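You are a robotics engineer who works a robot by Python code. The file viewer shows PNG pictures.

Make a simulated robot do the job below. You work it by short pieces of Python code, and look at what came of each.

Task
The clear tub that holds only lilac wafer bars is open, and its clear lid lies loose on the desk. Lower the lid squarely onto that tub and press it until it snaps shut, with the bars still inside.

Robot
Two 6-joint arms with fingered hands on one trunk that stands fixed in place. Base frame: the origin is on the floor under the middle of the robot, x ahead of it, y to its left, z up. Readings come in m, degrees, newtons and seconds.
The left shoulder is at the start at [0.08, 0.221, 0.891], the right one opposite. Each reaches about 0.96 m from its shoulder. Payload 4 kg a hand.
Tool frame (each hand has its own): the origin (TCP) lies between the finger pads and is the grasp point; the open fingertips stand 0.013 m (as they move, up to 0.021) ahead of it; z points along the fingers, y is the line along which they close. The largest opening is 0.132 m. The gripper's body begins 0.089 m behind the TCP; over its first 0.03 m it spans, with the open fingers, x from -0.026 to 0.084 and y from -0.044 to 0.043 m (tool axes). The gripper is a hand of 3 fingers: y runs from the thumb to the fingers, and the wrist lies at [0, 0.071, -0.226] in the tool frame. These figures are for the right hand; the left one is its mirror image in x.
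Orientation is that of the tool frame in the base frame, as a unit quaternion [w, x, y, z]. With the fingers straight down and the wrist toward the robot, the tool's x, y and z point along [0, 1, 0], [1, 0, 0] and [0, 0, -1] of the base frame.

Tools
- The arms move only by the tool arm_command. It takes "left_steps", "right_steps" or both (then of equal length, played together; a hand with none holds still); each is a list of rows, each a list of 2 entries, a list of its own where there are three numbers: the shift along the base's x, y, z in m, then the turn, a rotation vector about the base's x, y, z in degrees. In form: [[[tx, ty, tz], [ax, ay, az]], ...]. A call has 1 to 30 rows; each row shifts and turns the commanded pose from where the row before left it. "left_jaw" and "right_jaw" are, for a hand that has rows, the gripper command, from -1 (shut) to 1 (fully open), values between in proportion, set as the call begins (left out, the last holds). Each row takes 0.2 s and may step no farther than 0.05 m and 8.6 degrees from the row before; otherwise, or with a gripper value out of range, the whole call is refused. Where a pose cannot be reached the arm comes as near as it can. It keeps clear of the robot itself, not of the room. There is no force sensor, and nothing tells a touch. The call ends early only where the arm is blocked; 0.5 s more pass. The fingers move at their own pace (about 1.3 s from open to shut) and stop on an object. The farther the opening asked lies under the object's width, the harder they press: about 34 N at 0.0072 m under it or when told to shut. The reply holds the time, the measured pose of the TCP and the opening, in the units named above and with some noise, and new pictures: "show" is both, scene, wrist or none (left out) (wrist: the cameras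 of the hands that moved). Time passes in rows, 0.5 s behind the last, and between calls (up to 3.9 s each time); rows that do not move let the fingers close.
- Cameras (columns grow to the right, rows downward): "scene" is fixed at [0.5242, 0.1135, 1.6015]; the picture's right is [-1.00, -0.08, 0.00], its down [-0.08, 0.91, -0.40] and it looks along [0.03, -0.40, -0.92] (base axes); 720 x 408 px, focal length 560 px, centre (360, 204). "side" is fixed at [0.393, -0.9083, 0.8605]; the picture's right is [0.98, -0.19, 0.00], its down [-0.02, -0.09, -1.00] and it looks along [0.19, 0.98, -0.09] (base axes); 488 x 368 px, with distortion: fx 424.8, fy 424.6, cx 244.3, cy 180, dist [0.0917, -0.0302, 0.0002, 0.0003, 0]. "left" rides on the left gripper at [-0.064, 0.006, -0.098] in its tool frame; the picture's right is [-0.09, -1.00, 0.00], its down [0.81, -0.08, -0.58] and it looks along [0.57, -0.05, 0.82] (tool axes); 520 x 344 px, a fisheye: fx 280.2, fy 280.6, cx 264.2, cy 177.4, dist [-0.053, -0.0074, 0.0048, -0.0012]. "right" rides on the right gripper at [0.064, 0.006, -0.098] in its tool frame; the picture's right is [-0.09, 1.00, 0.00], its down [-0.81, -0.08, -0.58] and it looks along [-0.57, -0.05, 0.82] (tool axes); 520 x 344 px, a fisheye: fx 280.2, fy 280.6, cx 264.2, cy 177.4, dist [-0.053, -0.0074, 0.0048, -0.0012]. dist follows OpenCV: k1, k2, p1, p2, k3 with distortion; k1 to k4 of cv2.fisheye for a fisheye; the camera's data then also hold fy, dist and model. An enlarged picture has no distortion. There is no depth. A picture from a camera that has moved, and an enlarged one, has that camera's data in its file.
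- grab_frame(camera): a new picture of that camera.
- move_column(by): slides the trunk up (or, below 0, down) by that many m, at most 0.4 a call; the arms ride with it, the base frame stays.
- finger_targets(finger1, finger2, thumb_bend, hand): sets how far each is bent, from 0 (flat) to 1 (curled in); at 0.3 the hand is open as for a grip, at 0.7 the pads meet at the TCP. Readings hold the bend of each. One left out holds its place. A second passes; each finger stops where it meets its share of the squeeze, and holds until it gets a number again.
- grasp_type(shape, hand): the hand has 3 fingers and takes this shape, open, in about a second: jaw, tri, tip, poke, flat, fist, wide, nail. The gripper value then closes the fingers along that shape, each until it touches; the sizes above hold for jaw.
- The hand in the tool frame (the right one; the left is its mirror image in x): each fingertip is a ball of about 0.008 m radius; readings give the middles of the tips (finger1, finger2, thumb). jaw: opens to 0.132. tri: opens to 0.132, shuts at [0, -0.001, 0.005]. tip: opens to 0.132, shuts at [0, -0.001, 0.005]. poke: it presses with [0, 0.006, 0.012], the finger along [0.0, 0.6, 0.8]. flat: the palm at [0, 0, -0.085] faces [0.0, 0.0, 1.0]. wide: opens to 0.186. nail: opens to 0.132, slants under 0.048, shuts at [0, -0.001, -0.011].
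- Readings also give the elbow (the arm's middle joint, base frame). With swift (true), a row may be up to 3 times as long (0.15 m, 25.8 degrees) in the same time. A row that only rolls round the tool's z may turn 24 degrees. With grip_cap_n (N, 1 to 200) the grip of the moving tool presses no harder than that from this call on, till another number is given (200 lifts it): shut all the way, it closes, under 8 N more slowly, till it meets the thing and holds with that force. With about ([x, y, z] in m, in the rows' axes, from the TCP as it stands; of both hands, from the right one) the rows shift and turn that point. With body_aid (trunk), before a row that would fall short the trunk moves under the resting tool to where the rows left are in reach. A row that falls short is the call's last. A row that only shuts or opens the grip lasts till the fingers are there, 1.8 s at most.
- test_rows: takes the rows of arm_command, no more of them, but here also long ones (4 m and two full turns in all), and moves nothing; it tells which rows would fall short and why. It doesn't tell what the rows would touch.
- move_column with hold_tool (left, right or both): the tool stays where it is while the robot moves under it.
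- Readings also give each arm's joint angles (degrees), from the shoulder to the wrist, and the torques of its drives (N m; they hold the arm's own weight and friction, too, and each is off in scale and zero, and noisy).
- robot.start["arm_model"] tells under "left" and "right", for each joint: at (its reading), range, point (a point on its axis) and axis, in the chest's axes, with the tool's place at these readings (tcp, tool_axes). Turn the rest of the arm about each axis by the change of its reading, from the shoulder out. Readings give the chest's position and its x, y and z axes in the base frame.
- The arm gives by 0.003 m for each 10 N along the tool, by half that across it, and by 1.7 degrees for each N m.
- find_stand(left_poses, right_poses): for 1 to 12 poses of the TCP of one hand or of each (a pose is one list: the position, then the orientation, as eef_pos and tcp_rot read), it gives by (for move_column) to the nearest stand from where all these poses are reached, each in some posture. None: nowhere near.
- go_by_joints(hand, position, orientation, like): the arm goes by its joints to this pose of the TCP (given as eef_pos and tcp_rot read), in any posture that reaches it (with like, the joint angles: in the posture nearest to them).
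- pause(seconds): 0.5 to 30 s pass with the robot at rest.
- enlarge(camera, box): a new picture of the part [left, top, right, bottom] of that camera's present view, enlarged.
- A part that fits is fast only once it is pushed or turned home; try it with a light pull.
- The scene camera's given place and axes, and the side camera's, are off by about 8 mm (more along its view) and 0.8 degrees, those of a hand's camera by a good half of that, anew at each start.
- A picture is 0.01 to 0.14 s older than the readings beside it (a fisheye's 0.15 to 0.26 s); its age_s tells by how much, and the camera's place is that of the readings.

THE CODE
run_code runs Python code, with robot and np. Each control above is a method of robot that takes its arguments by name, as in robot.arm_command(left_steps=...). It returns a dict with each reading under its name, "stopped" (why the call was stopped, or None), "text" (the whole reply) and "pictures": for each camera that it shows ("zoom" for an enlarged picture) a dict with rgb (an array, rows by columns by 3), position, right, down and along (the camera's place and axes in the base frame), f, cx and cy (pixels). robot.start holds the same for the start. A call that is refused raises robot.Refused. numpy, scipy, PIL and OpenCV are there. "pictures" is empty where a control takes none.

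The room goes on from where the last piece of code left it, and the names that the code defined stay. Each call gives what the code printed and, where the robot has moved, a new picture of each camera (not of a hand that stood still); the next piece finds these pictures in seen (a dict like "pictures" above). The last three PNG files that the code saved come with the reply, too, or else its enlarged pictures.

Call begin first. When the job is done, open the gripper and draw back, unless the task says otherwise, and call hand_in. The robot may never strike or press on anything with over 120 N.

Request:
begin()

```text
The code runs in /workdir/runs/start0.
time: 0.0
left_eef_pos: [0.7281, 0.2212, 0.3309]
left_tcp_rot: [0.175, 0.685, 0.685, 0.175]
left_gripper_width: 0.1319
left_shape: jaw
left_bend: [0.3, 0.3, 0.3]
left_fingertips: [[-0.0119, 0.0738, 0.0044], [0.0122, 0.0743, 0.0059], [0.0001, -0.0754, 0.0043]]
left_joint angles: [0.0, 37.8, 0.0, 49.8, 0.0, -98.8, 0.0]
left_joint torques: [0.13, 29.92, 0.28, 5.33, 0.12, 0.12, 0.07]
left_elbow: [0.3358, 0.2204, 0.6166]
right_eef_pos: [0.2737, -0.2031, 0.9396]
right_tcp_rot: [-0.001, 0.707, 0.707, -0.001]
right_gripper_width: 0.1319
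right_shape: jaw
right_bend: [0.3, 0.3, 0.3]
right_fingertips: [[0.0122, 0.074, 0.0048], [-0.0117, 0.0735, 0.0055], [-0.0002, -0.075, 0.0035]]
right_joint angles: [-4.0, 76.8, 0.0, 128.7, -2.8, 114.7, 1.9]
right_joint torques: [0.0, 15.84, -0.55, -2.37, 0.02, -0.59, -0.09]
right_elbow: [0.4541, -0.1956, 0.8444]
trunk travel left (down, up): [-0.143, 0.697]
chest position: [0.0034, 0.0003, 0.8916]
chest axes: [[1.0, -0.0002, -0.0033], [0.0002, 1.0, -0.0001], [0.0033, 0.0001, 1.0]]
at 0 s; pictures: scene, right, left, side
```

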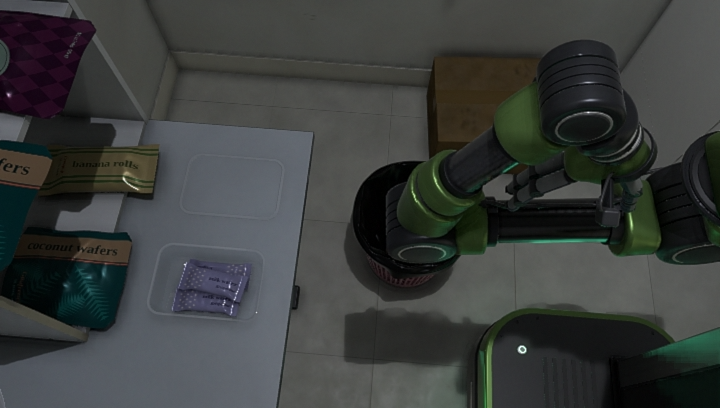

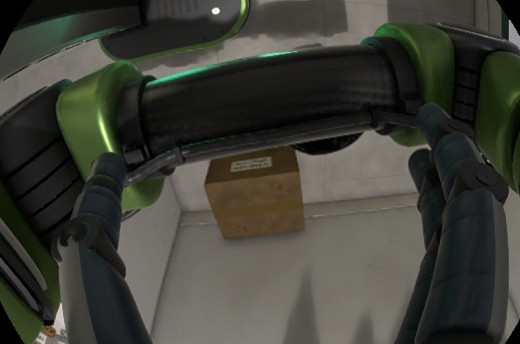

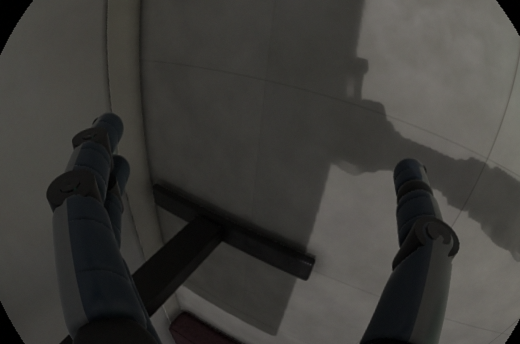

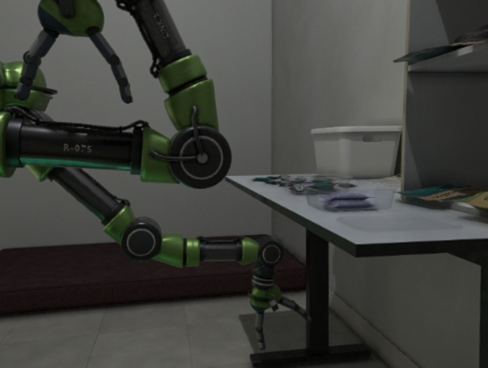

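```python
import numpy as np, cv2
from PIL import Image
print(robot.start.keys())
for k,p in robot.start['pictures'].items():
    print(k,{a:(b if a!='rgb' else b.shape) for a,b in p.items()})
print(robot.start['arm_model'])
z1=robot.enlarge(camera='scene',box=[130,130,330,340])
z2=robot.enlarge(camera='side',box=[290,160,470,270])
for z in (z1,z2):
    print({a:(b if a!='rgb' else b.shape) for a,b in z['pictures']['zoom'].items()})
```

```text
dict_keys(['stopped', 'text', 'time', 'left_eef_pos', 'left_tcp_rot', 'left_gripper_width', 'left_shape', 'left_bend', 'left_fingertips', 'left_joint angles', 'left_joint torques', 'left_elbow', 'right_eef_pos', 'right_tcp_rot', 'right_gripper_width', 'right_shape', 'right_bend', 'right_fingertips', 'right_joint angles', 'right_joint torques', 'right_elbow', 'trunk travel left (down, up)', 'chest position', 'chest axes', 'pictures', 'arm_model'])
scene {'position': array([0.5242, 0.1135, 1.6015]), 'right': array([-0.9965, -0.0837,  0.    ]), 'down': array([-0.0766,  0.9121, -0.4027]), 'along': array([ 0.0337, -0.4013, -0.9153]), 'f': 560.5, 'cx': 360.0, 'cy': 204.0, 'age_s': 0.08, 'rgb': (408, 720, 3)}
right {'position': array([ 0.2769, -0.1378,  1.037 ]), 'right': array([ 0.9957, -0.0928, -0.0014]), 'down': array([-0.0751, -0.8145,  0.5753]), 'along': array([-0.0545, -0.5727, -0.818 ]), 'f': 280.2, 'cx': 264.2, 'cy': 177.4, 'fy': 280.6, 'dist': array([-0.053 , -0.0074,  0.0048, -0.0012]), 'model': 'fisheye', 'age_s': 0.218, 'rgb': (344, 520, 3)}
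left {'position': array([0.6867, 0.1588, 0.4197]), 'right': array([-0.8754, -0.0927, -0.4744]), 'down': array([-0.3407,  0.8147,  0.4694]), 'along': array([ 0.343 ,  0.5725, -0.7447]), 'f': 280.2, 'cx': 264.2, 'cy': 177.4, 'fy': 280.6, 'dist': array([-0.053 , -0.0074,  0.0048, -0.0012]), 'model': 'fisheye', 'age_s': 0.251, 'rgb': (344, 520, 3)}
side {'position': array([ 0.393 , -0.9083,  0.8605]), 'right': array([ 0.9824, -0.1867,  0.    ]), 'down': array([-0.0165, -0.0868, -0.9961]), 'along': array([ 0.1859,  0.9786, -0.0883]), 'f': 424.8, 'cx': 244.3, 'cy': 180.0, 'fy': 424.6, 'dist': array([ 0.0917, -0.0302,  0.0002,  0.0003,  0.    ]), 'model': 'radial', 'age_s': 0.098, 'rgb': (368, 488, 3)}
{'left': {'at': [0.0, 37.77, 0.0, 49.84, 0.01, -98.83, 0.05], 'range': [[-107.0, 107.0], [-66.0, 124.0], [0.0, 0.0], [2.0, 147.0], [-164.0, 164.0], [-115.0, 115.0], [-172.0, 172.0]], 'point': [[0.0767, 0.2208, 0.104], [0.077, 0.2208, 0.0004], [0.1462, 0.2208, -0.0883], [0.3376, 0.2208, -0.2719], [0.4455, 0.2208, -0.314], [0.6779, 0.2208, -0.3229], [0.6645, 0.2208, -0.3916]], 'axis': [[-0.0033, -0.0001, 1.0], [0.0001, -1.0, -0.0001], [0.0, 0.0, 0.0], [0.0001, -1.0, -0.0001], [-0.9993, -0.0001, 0.0383], [0.0001, -1.0, 0.0001], [0.1912, 0.0001, 0.9815]], 'slides': [False, False, False, False, False, False, False], 'tcp': [0.7254, 0.2209, -0.5545], 'tool_axes': [[-0.0008, 1.0, 0.0001], [0.8748, 0.0007, 0.4844], [0.4844, 0.0005, -0.8748]]}, 'right': {'at': [-3.99, 76.81, 0.0, 128.7, -2.82, 114.66, 1.89], 'range': [[-107.0, 107.0], [-66.0, 124.0], [0.0, 0.0], [2.0, 147.0], [-164.0, 164.0], [-115.0, 115.0], [-172.0, 172.0]], 'point': [[0.0767, -0.2209, 0.104], [0.077, -0.2209, 0.0004], [0.1864, -0.2133, -0.0249], [0.45, -0.1949, -0.047], [0.4368, -0.1958, 0.0681], [0.3362, -0.2028, 0.2776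], [0.2915, -0.2028, 0.2238]], 'axis': [[0.0033, 0.0001, -1.0], [0.0696, -0.9976, 0.0002], [0.0, 0.0, 0.0], [0.0696, -0.9976, 0.0002], [-0.4326, -0.03, 0.9011], [0.0253, -0.9995, -0.0212], [-0.6385, 0.0001, -0.7696]], 'slides': [False, False, False, False, False, False, False], 'tcp': [0.2667, -0.2027, 0.0516], 'tool_axes': [[0.0001, 1.0, 0.0001], [1.0, -0.0001, 0.0056], [0.0056, 0.0001, -1.0]]}}
{'position': array([0.5242, 0.1135, 1.6015]), 'right': array([-0.9965, -0.0837,  0.    ]), 'down': array([-0.0766,  0.9121, -0.4027]), 'along': array([ 0.0337, -0.4013, -0.9153]), 'f': 1088.9, 'cx': 612.6, 'cy': 143.8, 'age_s': 0.08, 'rgb': (408, 720, 3)}
{'position': array([ 0.393 , -0.9083,  0.8605]), 'right': array([ 0.9824, -0.1867,  0.    ]), 'down': array([-0.0165, -0.0868, -0.9961]), 'along': array([ 0.1859,  0.9786, -0.0883]), 'f': 1183.4, 'cx': -126.7, 'cy': 89.2, 'age_s': 0.098, 'rgb': (372, 488, 3)}
at 0 s; pictures: 002_zoom.png, 003_zoom.png
```

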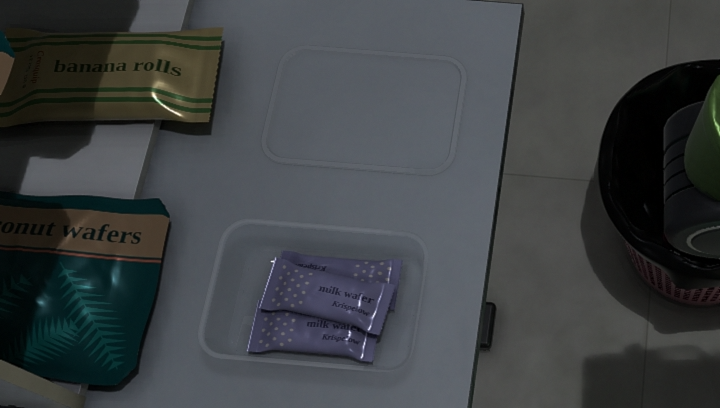

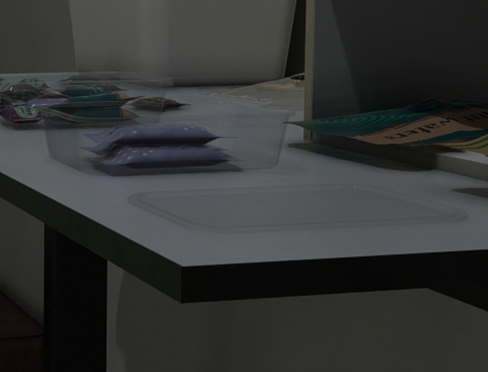

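```python
def ray(p,u,v):
    f=p['f']; fy=p.get('fy',f)
    m=p.get('model')
    if m=='fisheye':
        K=np.array([[f,0,p['cx']],[0,fy,p['cy']],[0,0,1.]])
        x,y=cv2.fisheye.undistortPoints(np.array([[[u,v]]],float),K,np.array(p['dist'],float).reshape(4,1))[0,0]
    elif m=='radial':
        K=np.array([[f,0,p['cx']],[0,fy,p['cy']],[0,0,1.]])
        x,y=cv2.undistortPoints(np.array([[[u,v]]],float),K,np.array(p['dist'],float))[0,0]
    else:
        x=(u-p['cx'])/f; y=(v-p['cy'])/fy
    d=np.array(p['along'])+x*np.array(p['right'])+y*np.array(p['down'])
    return np.array(p['position']),d/np.linalg.norm(d)
def onz(p,u,v,z):
    o,d=ray(p,u,v); return o+d*(z-o[2])/d[2]
def proj(p,P):
    P=np.atleast_2d(np.array(P,float))-np.array(p['position'])
    c=np.stack([P@np.array(p['right']),P@np.array(p['down']),P@np.array(p['along'])],1)
    f=p['f']; fy=p.get('fy',f); K=np.array([[f,0,p['cx']],[0,fy,p['cy']],[0,0,1.]])
    m=p.get('model')
    if m=='fisheye':
        return cv2.fisheye.projectPoints(c.reshape(-1,1,3),np.zeros(3),np.zeros(3),K,np.array(p['dist'],float).reshape(4,1))[0].reshape(-1,2)
    d=np.array(p['dist'],float) if m=='radial' else np.zeros(5)
    return cv2.projectPoints(c.reshape(-1,1,3),np.zeros(3),np.zeros(3),K,d)[0].reshape(-1,2)
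def tri(obs):
    A=np.zeros((3,3));b=np.zeros(3);rs=[]
    for p,u,v in obs:
        o,d=ray(p,u,v);M=np.eye(3)-np.outer(d,d);A+=M;b+=M@o;rs.append((o,M))
    X=np.linalg.solve(A,b)
    return X,[float(np.linalg.norm(M@(X-o))) for o,M in rs]
def zoom(cam,box):
    return robot.enlarge(camera=cam,box=box)['pictures']['zoom']
def save(p,name,gain=1.0,scale=1.0,auto=False):
    im=(p['rgb'] if isinstance(p,dict) else p).astype(np.float32)
    if auto:
        lo,hi=np.percentile(im,1),np.percentile(im,99.0); im=(im-lo)/(hi-lo)*255
    im=np.clip(im*gain,0,255).astype(np.uint8)
    if scale!=1: im=cv2.resize(im,None,fx=scale,fy=scale,interpolation=cv2.INTER_CUBIC)
    Image.fromarray(im).save(name)
za=zoom('scene',[160,135,320,230]); save(za,'a.png',auto=True,scale=1.5)
zb=zoom('scene',[130,235,290,330]); save(zb,'b.png',auto=True,scale=1.5)
zc=zoom('side',[240,160,400,240]); save(zc,'c.png',gain=2,scale=2)
S1=z1['pictures']['zoom'];S2=z2['pictures']['zoom']
print(tri([(S1,523,3),(S2,182,266)]))
```

```text
(array([ 0.64432958, -0.3995975 ,  0.7306588 ]), [0.007076942899156163, 0.007076942899156017])
at 0 s; pictures: a.png, b.png, c.png
```

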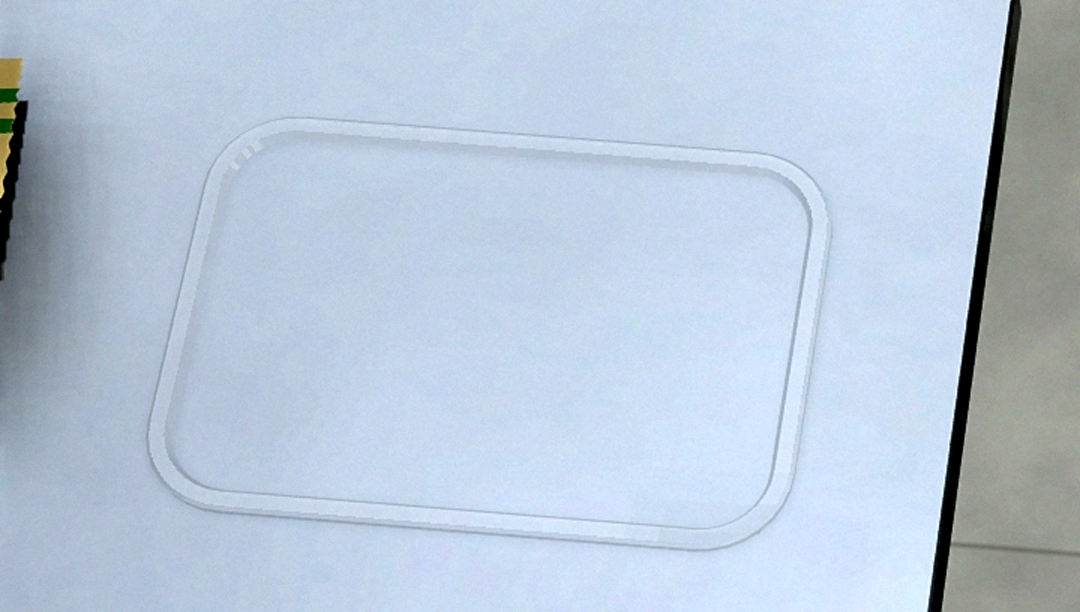

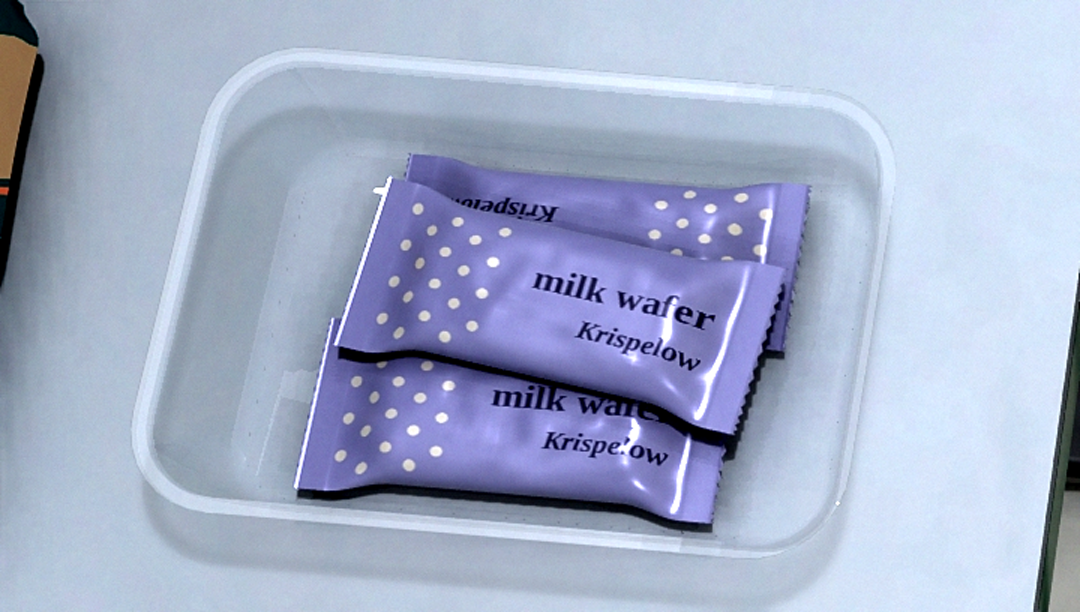

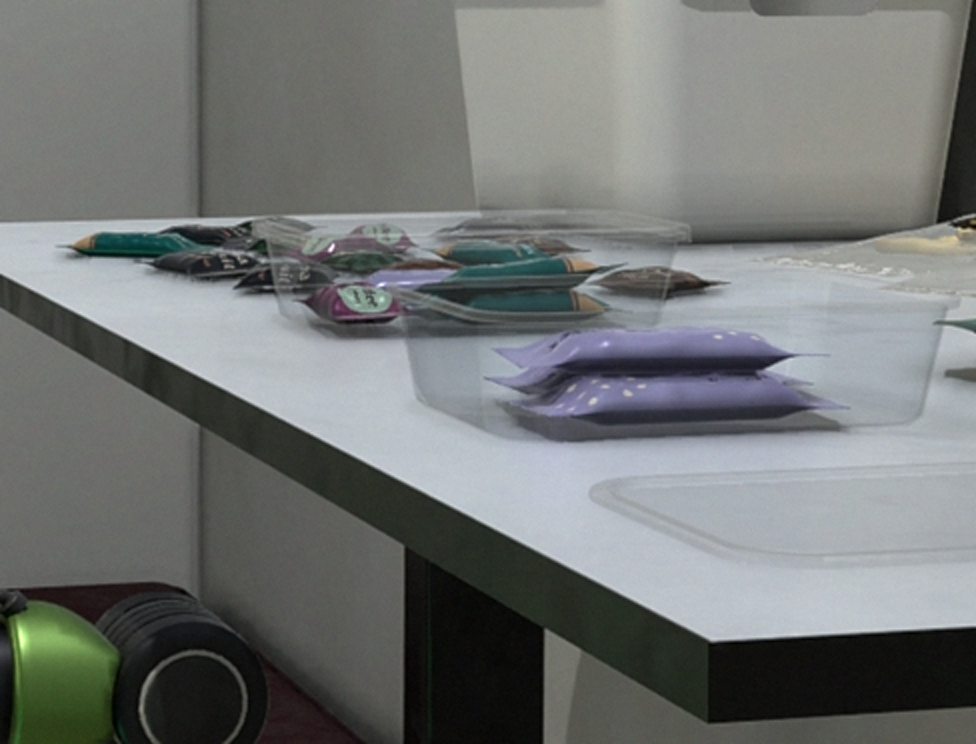

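```python
for z in (0.735,):
    for (u,v) in [(290,117),(760,152),(830,225),(795,480),(705,549),(215,510),(148,440),(205,185)]:
        print('lid',u,v,onz(za,u/1.5,v/1.5,z).round(4))
for z in (0.775,):
    for (u,v) in [(305,47),(820,88),(895,165),(850,480),(755,557),(205,511),(133,420),(205,120)]:
        print('tub',u,v,onz(zb,u/1.5,v/1.5,z).round(4))
sc=robot.start['pictures']['scene']
for (u,v) in [(313,132),(150,121),(277,407),(158,146),(152,193),(130,235),(113,326),(87,340),(148,121)]:
    print(u,v,onz(sc,u,v,0.73).round(3))
zd=zoom('side',[320,200,480,250]); save(zd,'c.png',gain=2,scale=2)
ze=zoom('side',[295,170,405,220]); save(ze,'b.png',gain=2,scale=2)
zf=zoom('side',[330,205,400,240]); save(zf,'a.png',auto=True,scale=2)
```

```text
lid 290 117 [ 0.8427 -0.3404  0.735 ]
lid 760 152 [ 0.7132 -0.3404  0.735 ]
lid 830 225 [ 0.6912 -0.3199  0.735 ]
lid 795 480 [ 0.69  -0.245  0.735]
lid 705 549 [ 0.7105 -0.2238  0.735 ]
lid 215 510 [ 0.8392 -0.2239  0.735 ]
lid 148 440 [ 0.8608 -0.2421  0.735 ]
lid 205 185 [ 0.8615 -0.3178  0.735 ]
tub 305 47 [ 0.8398 -0.1593  0.775 ]
tub 820 88 [ 0.7135 -0.1593  0.775 ]
tub 895 165 [ 0.6925 -0.1416  0.775 ]
tub 850 480 [ 0.6913 -0.0653  0.775 ]
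tub 755 557 [ 0.7102 -0.0459  0.775 ]
tub 205 511 [ 0.8381 -0.0457  0.775 ]
tub 133 420 [ 0.8597 -0.0653  0.775 ]
tub 205 120 [ 0.8597 -0.1389  0.775 ]
313 132 [ 0.652 -0.403  0.73 ]
150 121 [ 0.95  -0.401  0.73 ]
277 407 [0.65  0.065 0.73 ]
158 146 [ 0.924 -0.351  0.73 ]
152 193 [ 0.913 -0.259  0.73 ]
130 235 [ 0.932 -0.181  0.73 ]
113 326 [ 0.921 -0.031  0.73 ]
87 340 [ 0.955 -0.006  0.73 ]
148 121 [ 0.954 -0.401  0.73 ]
at 0 s; pictures: c.png, b.png, a.png
```

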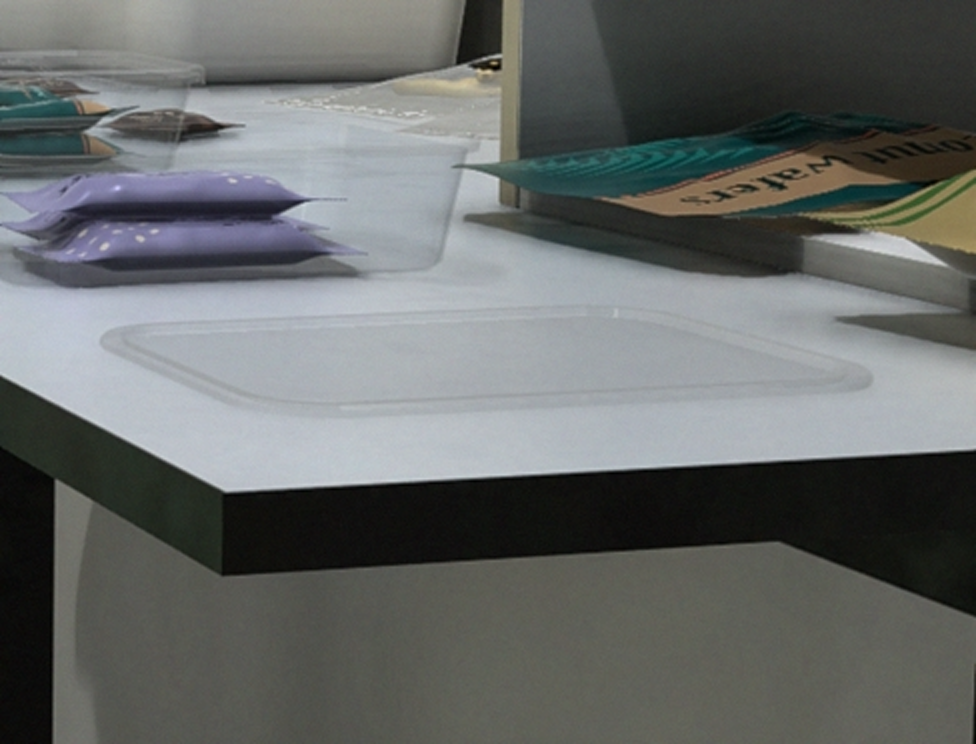

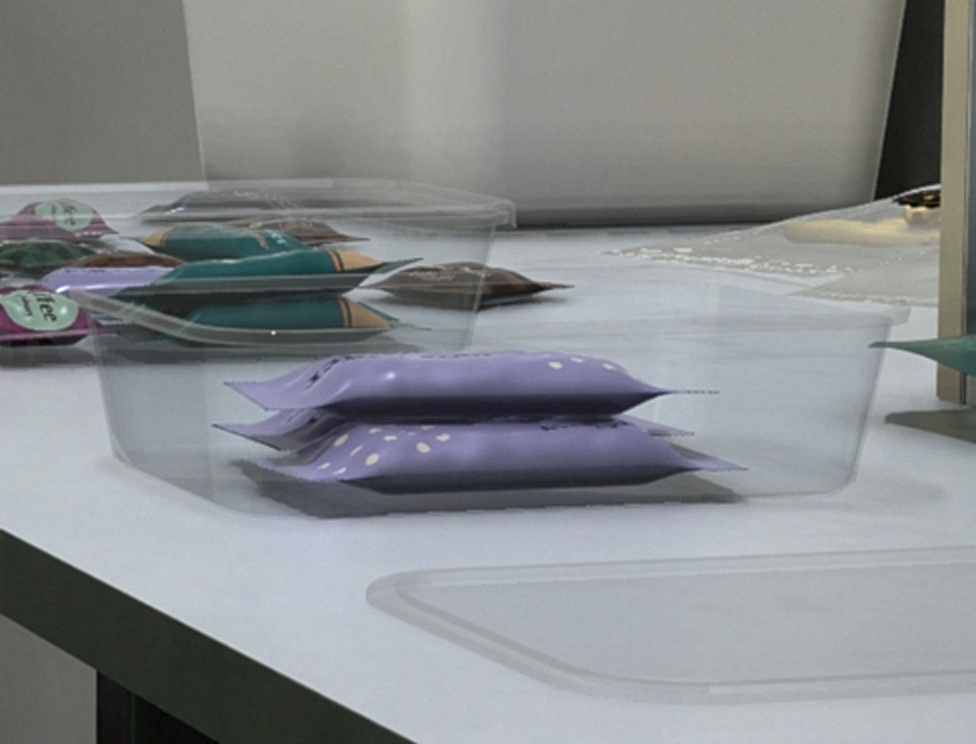

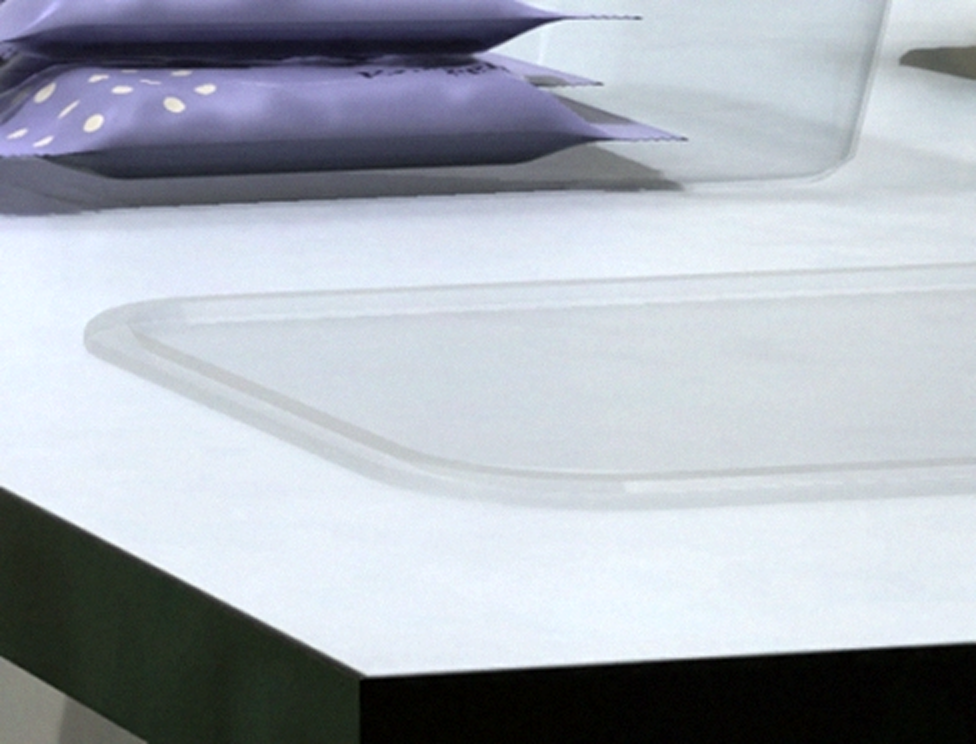

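```python
from scipy.spatial.transform import Rotation as Rot
from scipy.optimize import least_squares
AM=robot.start['arm_model']
def q2R(q): return Rot.from_quat([q[1],q[2],q[3],q[0]]).as_matrix()
def R2q(R):
    q=Rot.from_matrix(R).as_quat(); q=np.array([q[3],q[0],q[1],q[2]]); return q
def fk(hand,q,chest=None,full=False):
    m=AM[hand]; R=np.eye(3); t=np.zeros(3); pts=[]
    for i in range(7):
        a=np.array(m['axis'][i]); p=np.array(m['point'][i])
        pts.append(R@p+t)
        if np.linalg.norm(a)<0.5: continue
        Ri=Rot.from_rotvec(a/np.linalg.norm(a)*np.radians(q[i]-m['at'][i])).as_matrix()
        t=R@(p-Ri@p)+t; R=R@Ri
    c=np.array(robot.start['chest position']) if chest is None else np.array(chest)
    P=R@np.array(m['tcp'])+t+c; T=R@np.array(m['tool_axes']).T
    return (P,T,np.array(pts)+c) if full else (P,T)
def ik(hand,P,T,q0,chest=None):
    rg=np.array(AM[hand]['range'],float); idx=[0,1,3,4,5,6]
    def f(x):
        q=np.zeros(7);q[idx]=x;p,t=fk(hand,q,chest)
        return np.r_[(p-P)*10,Rot.from_matrix(t@T.T).as_rotvec()]
    x0=np.clip(np.array(q0,float)[idx],rg[idx,0]+.1,rg[idx,1]-.1)
    s=least_squares(f,x0,bounds=(rg[idx,0],rg[idx,1]));q=np.zeros(7);q[idx]=s.x
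    return q,np.linalg.norm(s.fun)
TA=np.array([[-1,0,0],[0,1,0],[0,0,-1.]]).T   # tool y = +y
TB=np.array([[1,0,0],[0,-1,0],[0,0,-1.]]).T
rng=np.random.default_rng(0)
for dz in (0,0.1,0.2):
  ch=np.array(robot.start['chest position'])+[0,0,dz]
  for nm,T in (('A',TA),('B',TB)):
    for P in ([0.776,-0.282,0.742],[0.776,-0.282,0.86],[0.776,-0.102,0.785],[0.776,-0.102,0.86]):
        sols=[]
        for k in range(6):
            q0=[0,70,0,40,rng.uniform(-160,160),rng.uniform(-110,110),rng.uniform(-170,170)]
            q,e=ik('right',np.array(P),T,q0,ch)
            if e<1e-3 and not any(np.abs(q-s).max()<2 for s in sols): sols.append(q)
        print(dz,nm,P,[s.round(0).tolist() for s in sols])
print(robot.test_rows(left_steps=[[[-0.25,0,0.05],[0,0,0]]])['text'])
```

```text
0 A [0.776, -0.282, 0.742] [[-1.0, 77.0, 0.0, 40.0, -43.0, -111.0, -108.0], [-1.0, 77.0, 0.0, 40.0, 137.0, 111.0, 72.0]]
0 A [0.776, -0.282, 0.86] []
0 A [0.776, -0.102, 0.785] []
0 A [0.776, -0.102, 0.86] []
0 B [0.776, -0.282, 0.742] [[11.0, 81.0, 0.0, 30.0, -137.0, 113.0, -83.0], [11.0, 82.0, 0.0, 30.0, 43.0, -113.0, 97.0]]
0 B [0.776, -0.282, 0.86] []
0 B [0.776, -0.102, 0.785] [[-4.0, 83.0, 0.0, 35.0, -137.0, 109.0, -69.0], [-4.0, 83.0, 0.0, 35.0, 43.0, -108.0, 111.0]]
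0 B [0.776, -0.102, 0.86] []
0.1 A [0.776, -0.282, 0.742] [[-1.0, 68.0, 0.0, 42.0, -42.0, -106.0, -103.0]]
0.1 A [0.776, -0.282, 0.86] [[-1.0, 79.0, 0.0, 39.0, 136.0, 111.0, 72.0]]
0.1 A [0.776, -0.102, 0.785] [[-15.0, 86.0, 0.0, 12.0, 140.0, 106.0, 97.0]]
0.1 A [0.776, -0.102, 0.86] []
0.1 B [0.776, -0.282, 0.742] [[11.0, 72.0, 0.0, 34.0, 42.0, -109.0, 92.0]]
0.1 B [0.776, -0.282, 0.86] [[11.0, 84.0, 0.0, 28.0, -136.0, 114.0, -83.0], [11.0, 84.0, 0.0, 28.0, 44.0, -114.0, 97.0]]
0.1 B [0.776, -0.102, 0.785] [[-4.0, 72.0, 0.0, 42.0, -138.0, 105.0, -72.0], [-4.0, 72.0, 0.0, 41.0, 42.0, -105.0, 108.0]]
0.1 B [0.776, -0.102, 0.86] [[-4.0, 80.0, 0.0, 37.0, 42.0, -108.0, 111.0]]
0.2 A [0.776, -0.282, 0.742] [[-1.0, 63.0, 0.0, 35.0, -40.0, -97.0, -95.0], [-1.0, 63.0, 0.0, 35.0, 140.0, 97.0, 85.0]]
0.2 A [0.776, -0.282, 0.86] [[-1.0, 69.0, 0.0, 43.0, 138.0, 107.0, 76.0], [-1.0, 69.0, 0.0, 42.0, -42.0, -107.0, -104.0]]
0.2 A [0.776, -0.102, 0.785] []
0.2 A [0.776, -0.102, 0.86] [[-15.0, 83.0, 0.0, 13.0, 140.0, 104.0, 98.0], [-15.0, 84.0, 0.0, 12.0, -40.0, -104.0, -82.0]]
0.2 B [0.776, -0.282, 0.742] [[11.0, 70.0, 0.0, 21.0, 40.0, -98.0, 82.0], [11.0, 70.0, 0.0, 21.0, -140.0, 98.0, -98.0]]
0.2 B [0.776, -0.282, 0.86] [[11.0, 73.0, 0.0, 34.0, -138.0, 110.0, -87.0]]
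0.2 B [0.776, -0.102, 0.785] [[-4.0, 65.0, 0.0, 39.0, 40.0, -98.0, 102.0]]
0.2 B [0.776, -0.102, 0.86] [[-4.0, 69.0, 0.0, 42.0, 41.0, -104.0, 107.0], [-4.0, 69.0, 0.0, 42.0, -139.0, 104.0, -73.0]]
left hand would fall short: row 1 (row 1: joint 5 at its end (1 is at the shoulder); short by 0.13 m and 0.0 degrees; the last pose is in reach with the trunk moved by 0.1 m; with body_aid the robot looks for a place from which the rows are in reach)
left fingertips at the last pose, as now bent (base frame): [[0.544, 0.209, 0.413], [0.544, 0.233, 0.413], [0.413, 0.221, 0.343]]
at 0 s; pictures: scene, side
```

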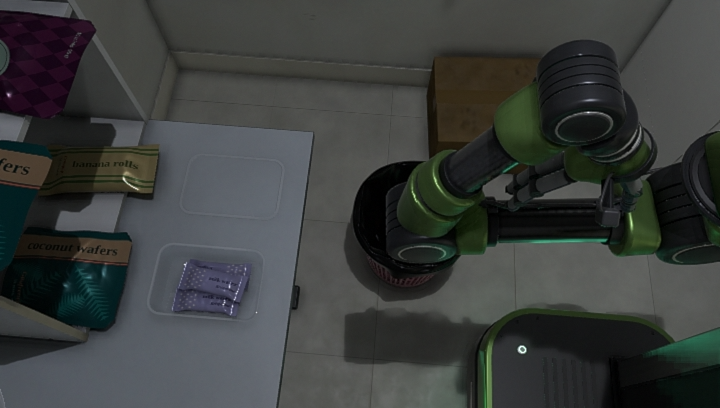

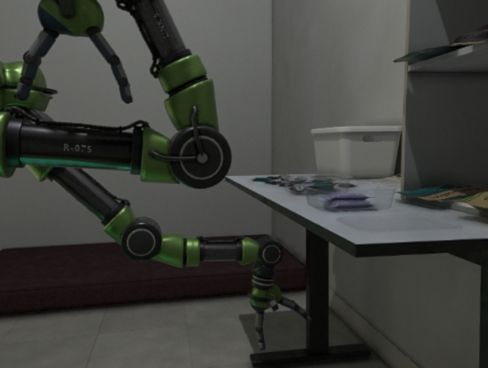

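```python
last=robot.start
P0=np.array(last['left_eef_pos']);T0=q2R(last['left_tcp_rot'])
for d,a in (([-0.22,0,-0.02],0),([-0.22,0,-0.02],-10),([-0.2,0.05,-0.0],-10)):
    T=Rot.from_rotvec([0,np.radians(a),0]).as_matrix()@T0
    q,e=ik('left',P0+d,T,last['left_joint angles']);print(q.round(0),e,fk('left',q,full=True)[2][[3,5]].round(3))
    print(robot.test_rows(left_steps=[[d,[0,a,0]]])['text'])
# upper shelf things
sd=robot.start['pictures']['side']
print(tri([(sc,95,18),(sd,470,40)]), tri([(sc,52,155),(sd,430,45)]), tri([(sc,52,155),(sd,393,62)]))
for y in (-0.3,-0.2,-0.1,0):
    for uv in ((393,62),(408,68)):
        o,d=ray(sd,*uv);print(uv,(o+d*(y-o[1])/d[1]).round(3))
```

```text
[   0.   -0.    0.  101.    0. -112.   -0.] 6.70992892251667e-11 [[0.119 0.221 0.517]
 [0.462 0.221 0.543]]
every row is in reach
left fingertips at the last pose, as now bent (base frame): [[0.574, 0.209, 0.343], [0.574, 0.233, 0.343], [0.443, 0.221, 0.273]]
[   0.   -6.    0.  105.    0. -100.   -0.] 1.9002078031129627e-13 [[0.079 0.221 0.515]
 [0.422 0.221 0.531]]
every row is in reach
left fingertips at the last pose, as now bent (base frame): [[0.568, 0.209, 0.354], [0.568, 0.233, 0.354], [0.451, 0.221, 0.262]]
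[   8.   -2.    0.  105.   -0. -104.   -8.] 4.0564187572133735e-12 [[0.103 0.224 0.516]
 [0.442 0.271 0.551]]
every row is in reach
left fingertips at the last pose, as now bent (base frame): [[0.588, 0.259, 0.374], [0.588, 0.283, 0.374], [0.471, 0.271, 0.282]]
(array([ 0.87173983, -0.32283908,  1.03994425]), [0.035784782003895184, 0.03578478200389516]) (array([ 0.89215276, -0.15822148,  1.04347281]), [0.004906803533804188, 0.0049068035338043865]) (array([ 0.86117947, -0.13516487,  1.03936959]), [0.0372111288541359, 0.03721112885413569])
(393, 62) [ 0.736 -0.3    0.98 ]
(408, 68) [ 0.76  -0.3    0.972]
(393, 62) [ 0.792 -0.2    0.999]
(408, 68) [ 0.821 -0.2    0.99 ]
(393, 62) [ 0.848 -0.1    1.019]
(408, 68) [ 0.881 -0.1    1.008]
(393, 62) [0.905 0.    1.039]
(408, 68) [ 0.942 -0.     1.026]
at 0 s; pictures: scene, side
```

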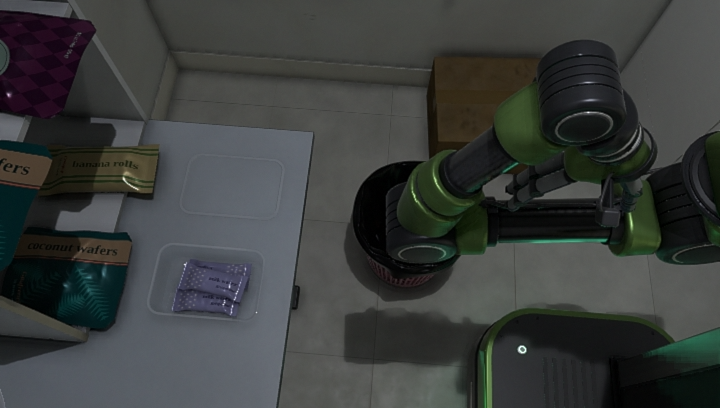

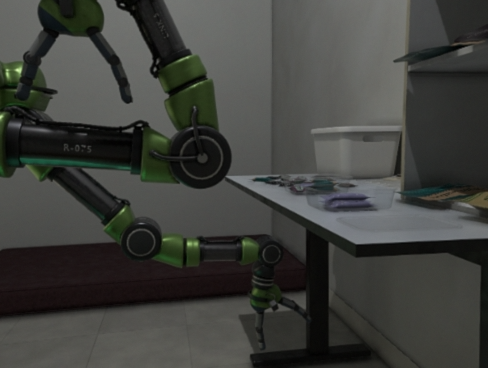

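```python
def st(r,hand='right'):
    global last
    last=r
    print('t',r['time'],'stopped',r['stopped'],hand,np.round(r[hand+'_eef_pos'],4),np.round(r[hand+'_tcp_rot'],4),'w',r[hand+'_gripper_width'],'q',r[hand+'_joint angles'],'chest z',r['chest position'][2])
    return r
r=st(robot.arm_command(left_steps=[[[-0.22/10,0,-0.002],[0,-1.0,0]]]*10),'left')
print(r['text'])
```

```text
t 2.6 stopped None left [0.5066 0.221  0.3125] [0.234 0.667 0.668 0.233] w 0.1319 q [0.1, -6.3, 0.0, 106.0, 0.2, -101.0, -0.1] chest z 0.8906
time: 2.6
left_eef_pos: [0.5066, 0.221, 0.3125]
left_tcp_rot: [0.234, 0.667, 0.668, 0.233]
left_gripper_width: 0.1319
left_shape: jaw
left_bend: [0.3, 0.3, 0.3]
left_fingertips: [[-0.0119, 0.0738, 0.0044], [0.0122, 0.0743, 0.0059], [0.0001, -0.0754, 0.0043]]
left_joint angles: [0.1, -6.3, 0.0, 106.0, 0.2, -101.0, -0.1]
left_joint torques: [0.13, 9.7, -0.35, 6.01, 0.12, 0.25, 0.03]
left_elbow: [0.0738, 0.2184, 0.5147]
right_eef_pos: [0.2739, -0.2031, 0.9396]
right_tcp_rot: [-0.001, 0.707, 0.707, -0.001]
right_gripper_width: 0.1319
right_shape: jaw
right_bend: [0.3, 0.3, 0.3]
right_fingertips: [[0.0122, 0.074, 0.0048], [-0.0117, 0.0735, 0.0055], [-0.0002, -0.075, 0.0035]]
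right_joint angles: [-3.9, 76.7, 0.0, 128.5, -2.8, 114.8, 1.9]
right_joint torques: [0.0, 15.36, -0.49, -2.45, 0.0, -0.55, -0.09]
right_elbow: [0.4552, -0.1943, 0.8398]
left joints allow a turn about the tool's z of: [170.0, -170.0]
trunk travel left (down, up): [-0.143, 0.697]
chest position: [0.0016, -0.0, 0.8906]
chest axes: [[1.0, 0.0, -0.0023], [0.0, 1.0, -0.0001], [0.0023, 0.0001, 1.0]]
at 3 s; pictures: scene, left, side
```

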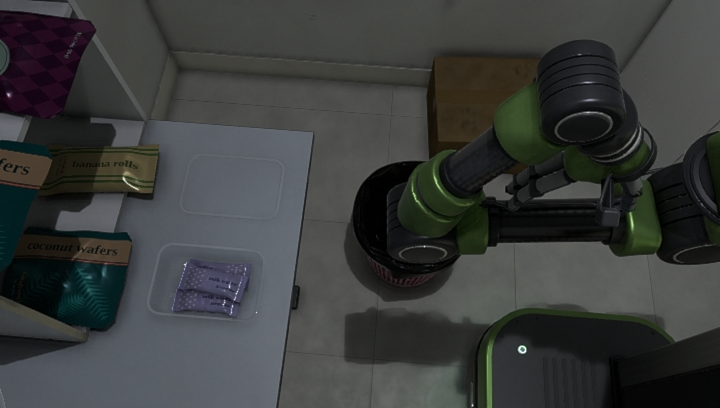

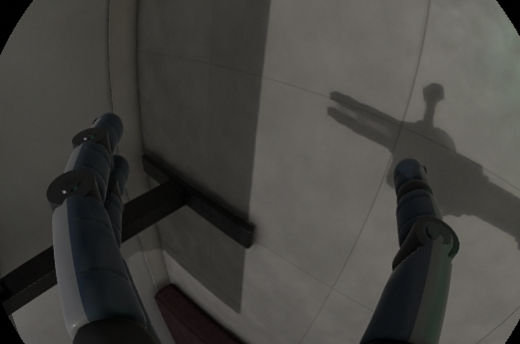

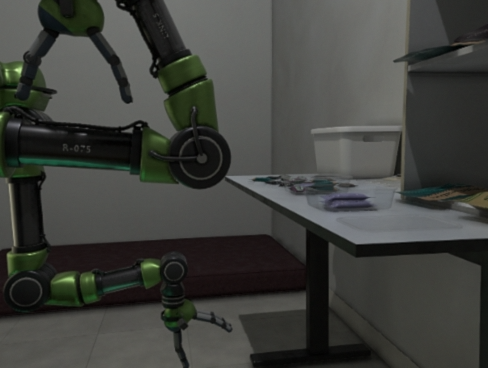

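```python
r=st(robot.move_column(by=0.19))
ch=np.array(r['chest position'])
for P in ([0.55,-0.28,0.85],[0.6,-0.28,0.85],[0.6,-0.28,0.88],[0.65,-0.28,0.88],[0.7,-0.28,0.88],[0.776,-0.282,0.738],[0.776,-0.102,0.78],[0.776,-0.102,0.87]):
    for q0 in ([11,70,0,40,40,-100,90],[11,70,0,40,-140,100,-90]):
        q,e=ik('right',np.array(P),TB,q0,ch);print(P,q.round(0),round(e,3),fk('right',q,ch,True)[2][[3,5]].round(2).tolist())
```

```text
t 5.3 stopped None right [ 0.2726 -0.2028  1.1295] [-0.001  0.707  0.707 -0.001] w 0.1319 q [-3.9, 76.6, 0.0, 128.6, -2.8, 114.8, 1.9] chest z 1.0798
[0.55, -0.28, 0.85] [  24.   28.    0.  118.   71. -115.  128.] 0.471 [[0.27, -0.31, 0.77], [0.47, -0.39, 1.03]]
[0.55, -0.28, 0.85] [  24.   28.    0.  118. -109.  115.  -52.] 0.471 [[0.27, -0.31, 0.77], [0.47, -0.39, 1.03]]
[0.6, -0.28, 0.85] [  20.   35.    0.  107.   65. -115.  124.] 0.409 [[0.31, -0.3, 0.79], [0.53, -0.39, 1.04]]
[0.6, -0.28, 0.85] [  20.   35.    0.  107. -115.  115.  -56.] 0.409 [[0.31, -0.3, 0.79], [0.53, -0.39, 1.04]]
[0.6, -0.28, 0.88] [  21.   38.    0.  107.   69. -115.  128.] 0.439 [[0.32, -0.31, 0.81], [0.53, -0.4, 1.07]]
[0.6, -0.28, 0.88] [  21.   38.    0.  107. -111.  115.  -52.] 0.439 [[0.32, -0.31, 0.81], [0.53, -0.4, 1.07]]
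[0.65, -0.28, 0.88] [  18.   44.    0.   95.   63. -115.  122.] 0.368 [[0.36, -0.31, 0.84], [0.59, -0.39, 1.08]]
[0.65, -0.28, 0.88] [  18.   44.    0.   95. -117.  115.  -58.] 0.368 [[0.36, -0.31, 0.84], [0.59, -0.39, 1.08]]
[0.7, -0.28, 0.88] [  11.   90.    0.    2.   42. -115.   90.] 0.334 [[0.45, -0.29, 1.12], [0.78, -0.36, 1.09]]
[0.7, -0.28, 0.88] [  15.   53.    0.   79. -124.  115.  -64.] 0.271 [[0.39, -0.3, 0.89], [0.66, -0.37, 1.09]]
[0.776, -0.282, 0.738] [ 11.  70.   0.  21.  40. -98.  83.] 0.0 [[0.44, -0.29, 0.99], [0.78, -0.35, 0.96]]
[0.776, -0.282, 0.738] [  11.   70.    0.   22. -140.   98.  -97.] 0.0 [[0.44, -0.29, 0.99], [0.78, -0.35, 0.96]]
[0.776, -0.102, 0.78] [ -4.  65.   0.  38.  40. -98. 102.] 0.0 [[0.44, -0.2, 0.96], [0.78, -0.17, 1.01]]
[0.776, -0.102, 0.78] [  -4.   65.    0.   38. -140.   98.  -78.] 0.0 [[0.44, -0.2, 0.96], [0.78, -0.17, 1.01]]
[0.776, -0.102, 0.87] [  -4.   72.    0.   41.   42. -105.  108.] 0.0 [[0.45, -0.2, 1.0], [0.78, -0.17, 1.1]]
[0.776, -0.102, 0.87] [  -4.   72.    0.   41. -138.  105.  -72.] 0.0 [[0.45, -0.2, 1.0], [0.78, -0.17, 1.1]]
at 5 s; pictures: scene, right, left, side
```

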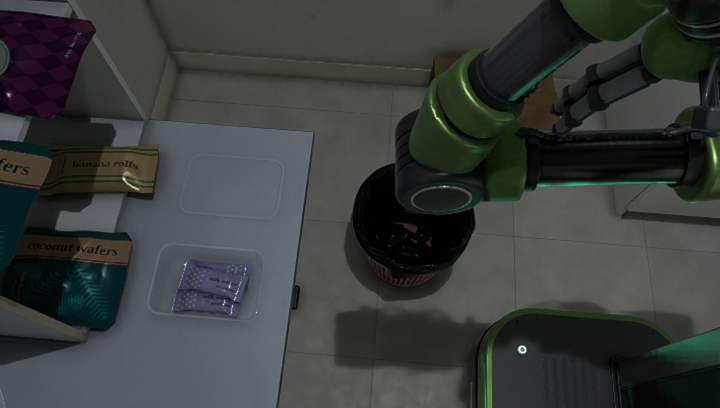

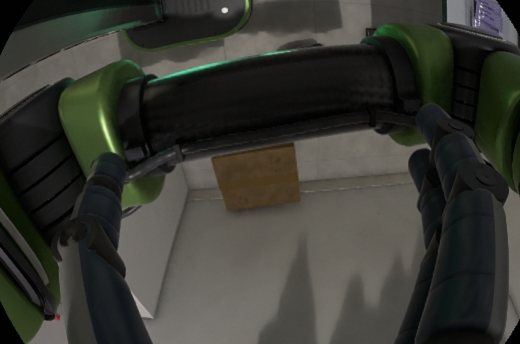

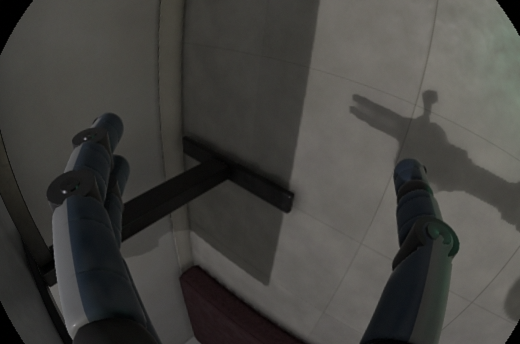

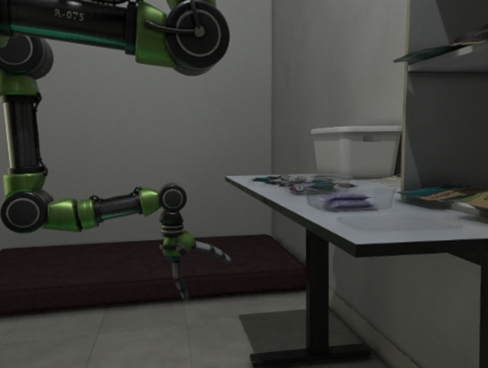

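```python
qa=np.array(last['right_joint angles'])
def Ry(a): return Rot.from_rotvec([0,np.radians(a),0]).as_matrix()
for P,a in (([0.66,-0.28,0.88],-30),([0.62,-0.28,0.92],-45),([0.60,-0.28,0.95],-55)):
  for q0 in ([11,50,0,70,40,-100,90],[11,50,0,70,-140,100,-90]):
    q,e=ik('right',np.array(P),Ry(a)@TB,q0,ch);print(P,a,q.round(0),round(e,3))
    print('   ',[fk('right',qa+(q-qa)*s,ch)[0].round(2).tolist() for s in np.linspace(0,1,7)])
```

```text
[0.66, -0.28, 0.88] -30 [  16.   38.    0.  108.   54. -115.  101.] 0.026
    [[0.27, -0.2, 1.13], [0.18, -0.28, 1.24], [0.25, -0.33, 1.4], [0.46, -0.35, 1.47], [0.68, -0.33, 1.35], [0.76, -0.29, 1.1], [0.66, -0.28, 0.88]]
[0.66, -0.28, 0.88] -30 [  16.   38.    0.  108. -126.  115.  -79.] 0.026
    [[0.27, -0.2, 1.13], [0.3, -0.14, 1.13], [0.37, -0.09, 1.12], [0.46, -0.08, 1.09], [0.56, -0.12, 1.04], [0.63, -0.19, 0.97], [0.66, -0.28, 0.88]]
[0.62, -0.28, 0.92] -45 [  19.   32.    0.  124.   58. -112.   99.] 0.0
    [[0.27, -0.2, 1.13], [0.17, -0.28, 1.22], [0.22, -0.34, 1.37], [0.4, -0.35, 1.45], [0.6, -0.33, 1.36], [0.7, -0.29, 1.15], [0.62, -0.28, 0.92]]
[0.62, -0.28, 0.92] -45 [  19.   32.    0.  124. -122.  112.  -81.] 0.0
    [[0.27, -0.2, 1.13], [0.29, -0.14, 1.12], [0.35, -0.1, 1.1], [0.43, -0.09, 1.08], [0.52, -0.12, 1.05], [0.59, -0.19, 0.99], [0.62, -0.28, 0.92]]
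[0.6, -0.28, 0.95] -55 [  21.   28.    0.  132.   60. -107.   96.] 0.0
    [[0.27, -0.2, 1.13], [0.17, -0.28, 1.21], [0.2, -0.34, 1.35], [0.36, -0.36, 1.44], [0.55, -0.34, 1.37], [0.65, -0.3, 1.17], [0.6, -0.28, 0.95]]
[0.6, -0.28, 0.95] -55 [  21.   28.    0.  132. -120.  107.  -84.] 0.0
    [[0.27, -0.2, 1.13], [0.29, -0.14, 1.11], [0.34, -0.1, 1.1], [0.42, -0.08, 1.08], [0.5, -0.11, 1.05], [0.57, -0.18, 1.01], [0.6, -0.28, 0.95]]
at 5 s; pictures: none, as the robot has not moved
```

```python
r=st(robot.go_by_joints(hand='right',position=[0.63,-0.28,0.91],orientation=R2q(Ry(-45)@TB).tolist(),like=[19,32,0,124,-122,110,-81]))
```

```text
Traceback (most recent call last):
  File "code9", line 2, in <module>
    r=st(robot.go_by_joints(hand='right',position=[0.63,-0.28,0.91],orientation=R2q(Ry(-45)@TB).tolist(),like=[19,32,0,124,-122,110,-81]))
         ~~~~~~~~~~~~~~~~~~^^^^^^^^^^^^^^^^^^^^^^^^^^^^^^^^^^^^^^^^^^^^^^^^^^^^^^^^^^^^^^^^^^^^^^^^^^^^^^^^^^^^^^^^^^^^^^^^^^^^^^^^^^^^^^
Refused: it found no way there; nothing moved
at 5 s; pictures: scene, side
```

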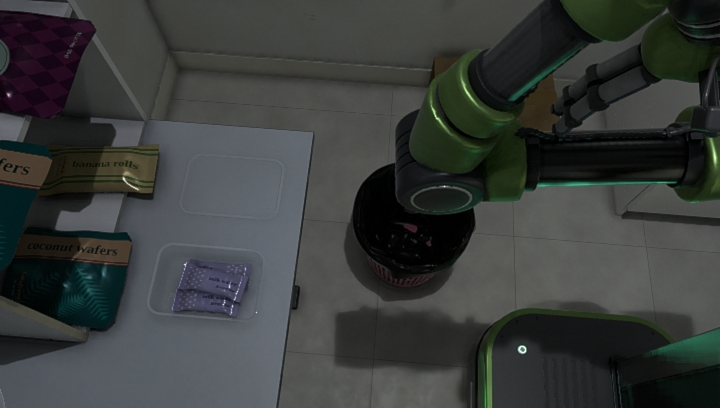

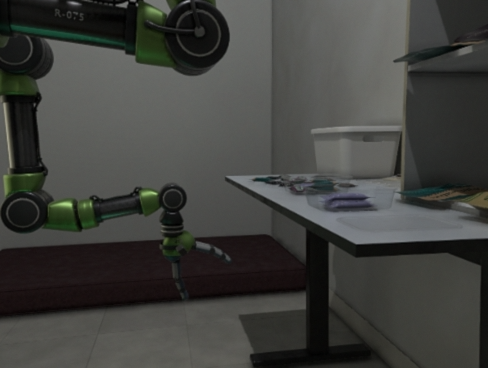

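```python
def cur(hand='right',r=None):
    r=r or last
    return np.array(r[hand+'_eef_pos']),q2R(r[hand+'_tcp_rot'])
def rows_from(poses):
    rows=[]
    for (p0,t0),(p1,t1) in zip(poses[:-1],poses[1:]):
        rows.append([(p1-p0).tolist(),np.degrees(Rot.from_matrix(t1@t0.T).as_rotvec()).tolist()])
    return rows
qb,e=ik('right',np.array([0.63,-0.28,0.91]),Ry(-45)@TB,[19,32,0,124,-122,110,-81],ch);print(qb.round(0),e)
qm=np.array([0,66,0,120,-30,100,-15.])
path=[qa+(qm-qa)*s for s in np.linspace(0,1,8)]+[qm+(qb-qm)*s for s in np.linspace(0,1,23)[1:]]
poses=[fk('right',q,ch) for q in path]
rows=rows_from(poses)
print(len(rows),max(np.linalg.norm(r[0]) for r in rows),max(np.linalg.norm(r[1]) for r in rows))
print([p[0].round(2).tolist() for p in poses[::3]])
print(robot.test_rows(right_steps=rows)['text'])
```

```text
[  18.   31.    0.  123. -124.  110.  -83.] 3.075502352414739e-15
29 0.027422929356166574 6.174391509882907
[[0.27, -0.2, 1.13], [0.26, -0.16, 1.14], [0.28, -0.12, 1.16], [0.33, -0.08, 1.16], [0.39, -0.06, 1.13], [0.45, -0.06, 1.11], [0.51, -0.08, 1.07], [0.57, -0.12, 1.04], [0.6, -0.17, 0.99], [0.63, -0.24, 0.94]]
every row is in reach
right fingertips at the last pose, as now bent (base frame): [[0.645, -0.354, 0.915], [0.628, -0.354, 0.898], [0.635, -0.205, 0.907]]
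at 5 s; pictures: scene, side
```

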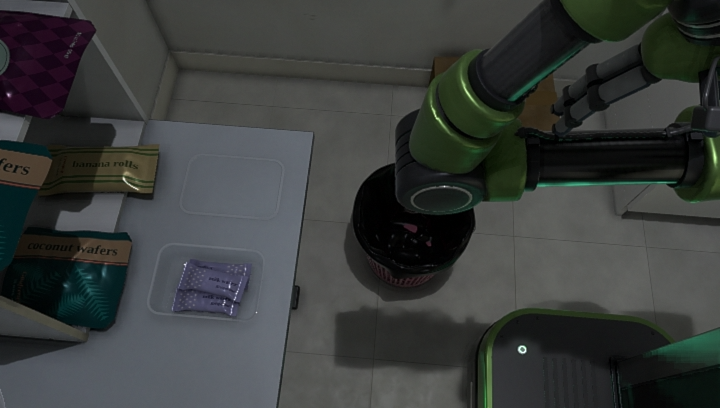

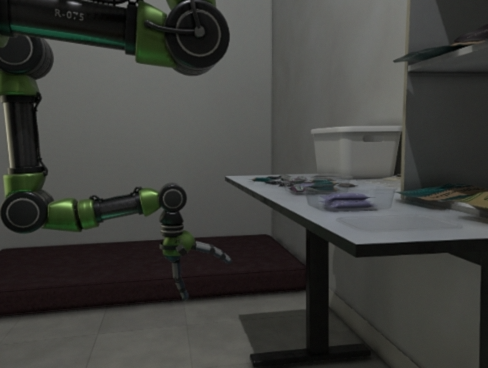

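```python
r=st(robot.arm_command(right_steps=rows)); print(r['right_elbow'])
```

```text
t 12.4 stopped None right [ 0.6321 -0.2785  0.9099] [0.001 0.924 0.001 0.382] w 0.1319 q [18.2, 31.7, 0.0, 122.6, -123.5, 110.8, -82.8] chest z 1.0803
[0.2979, -0.2947, 0.7799]
at 12 s; pictures: scene, right, side
```

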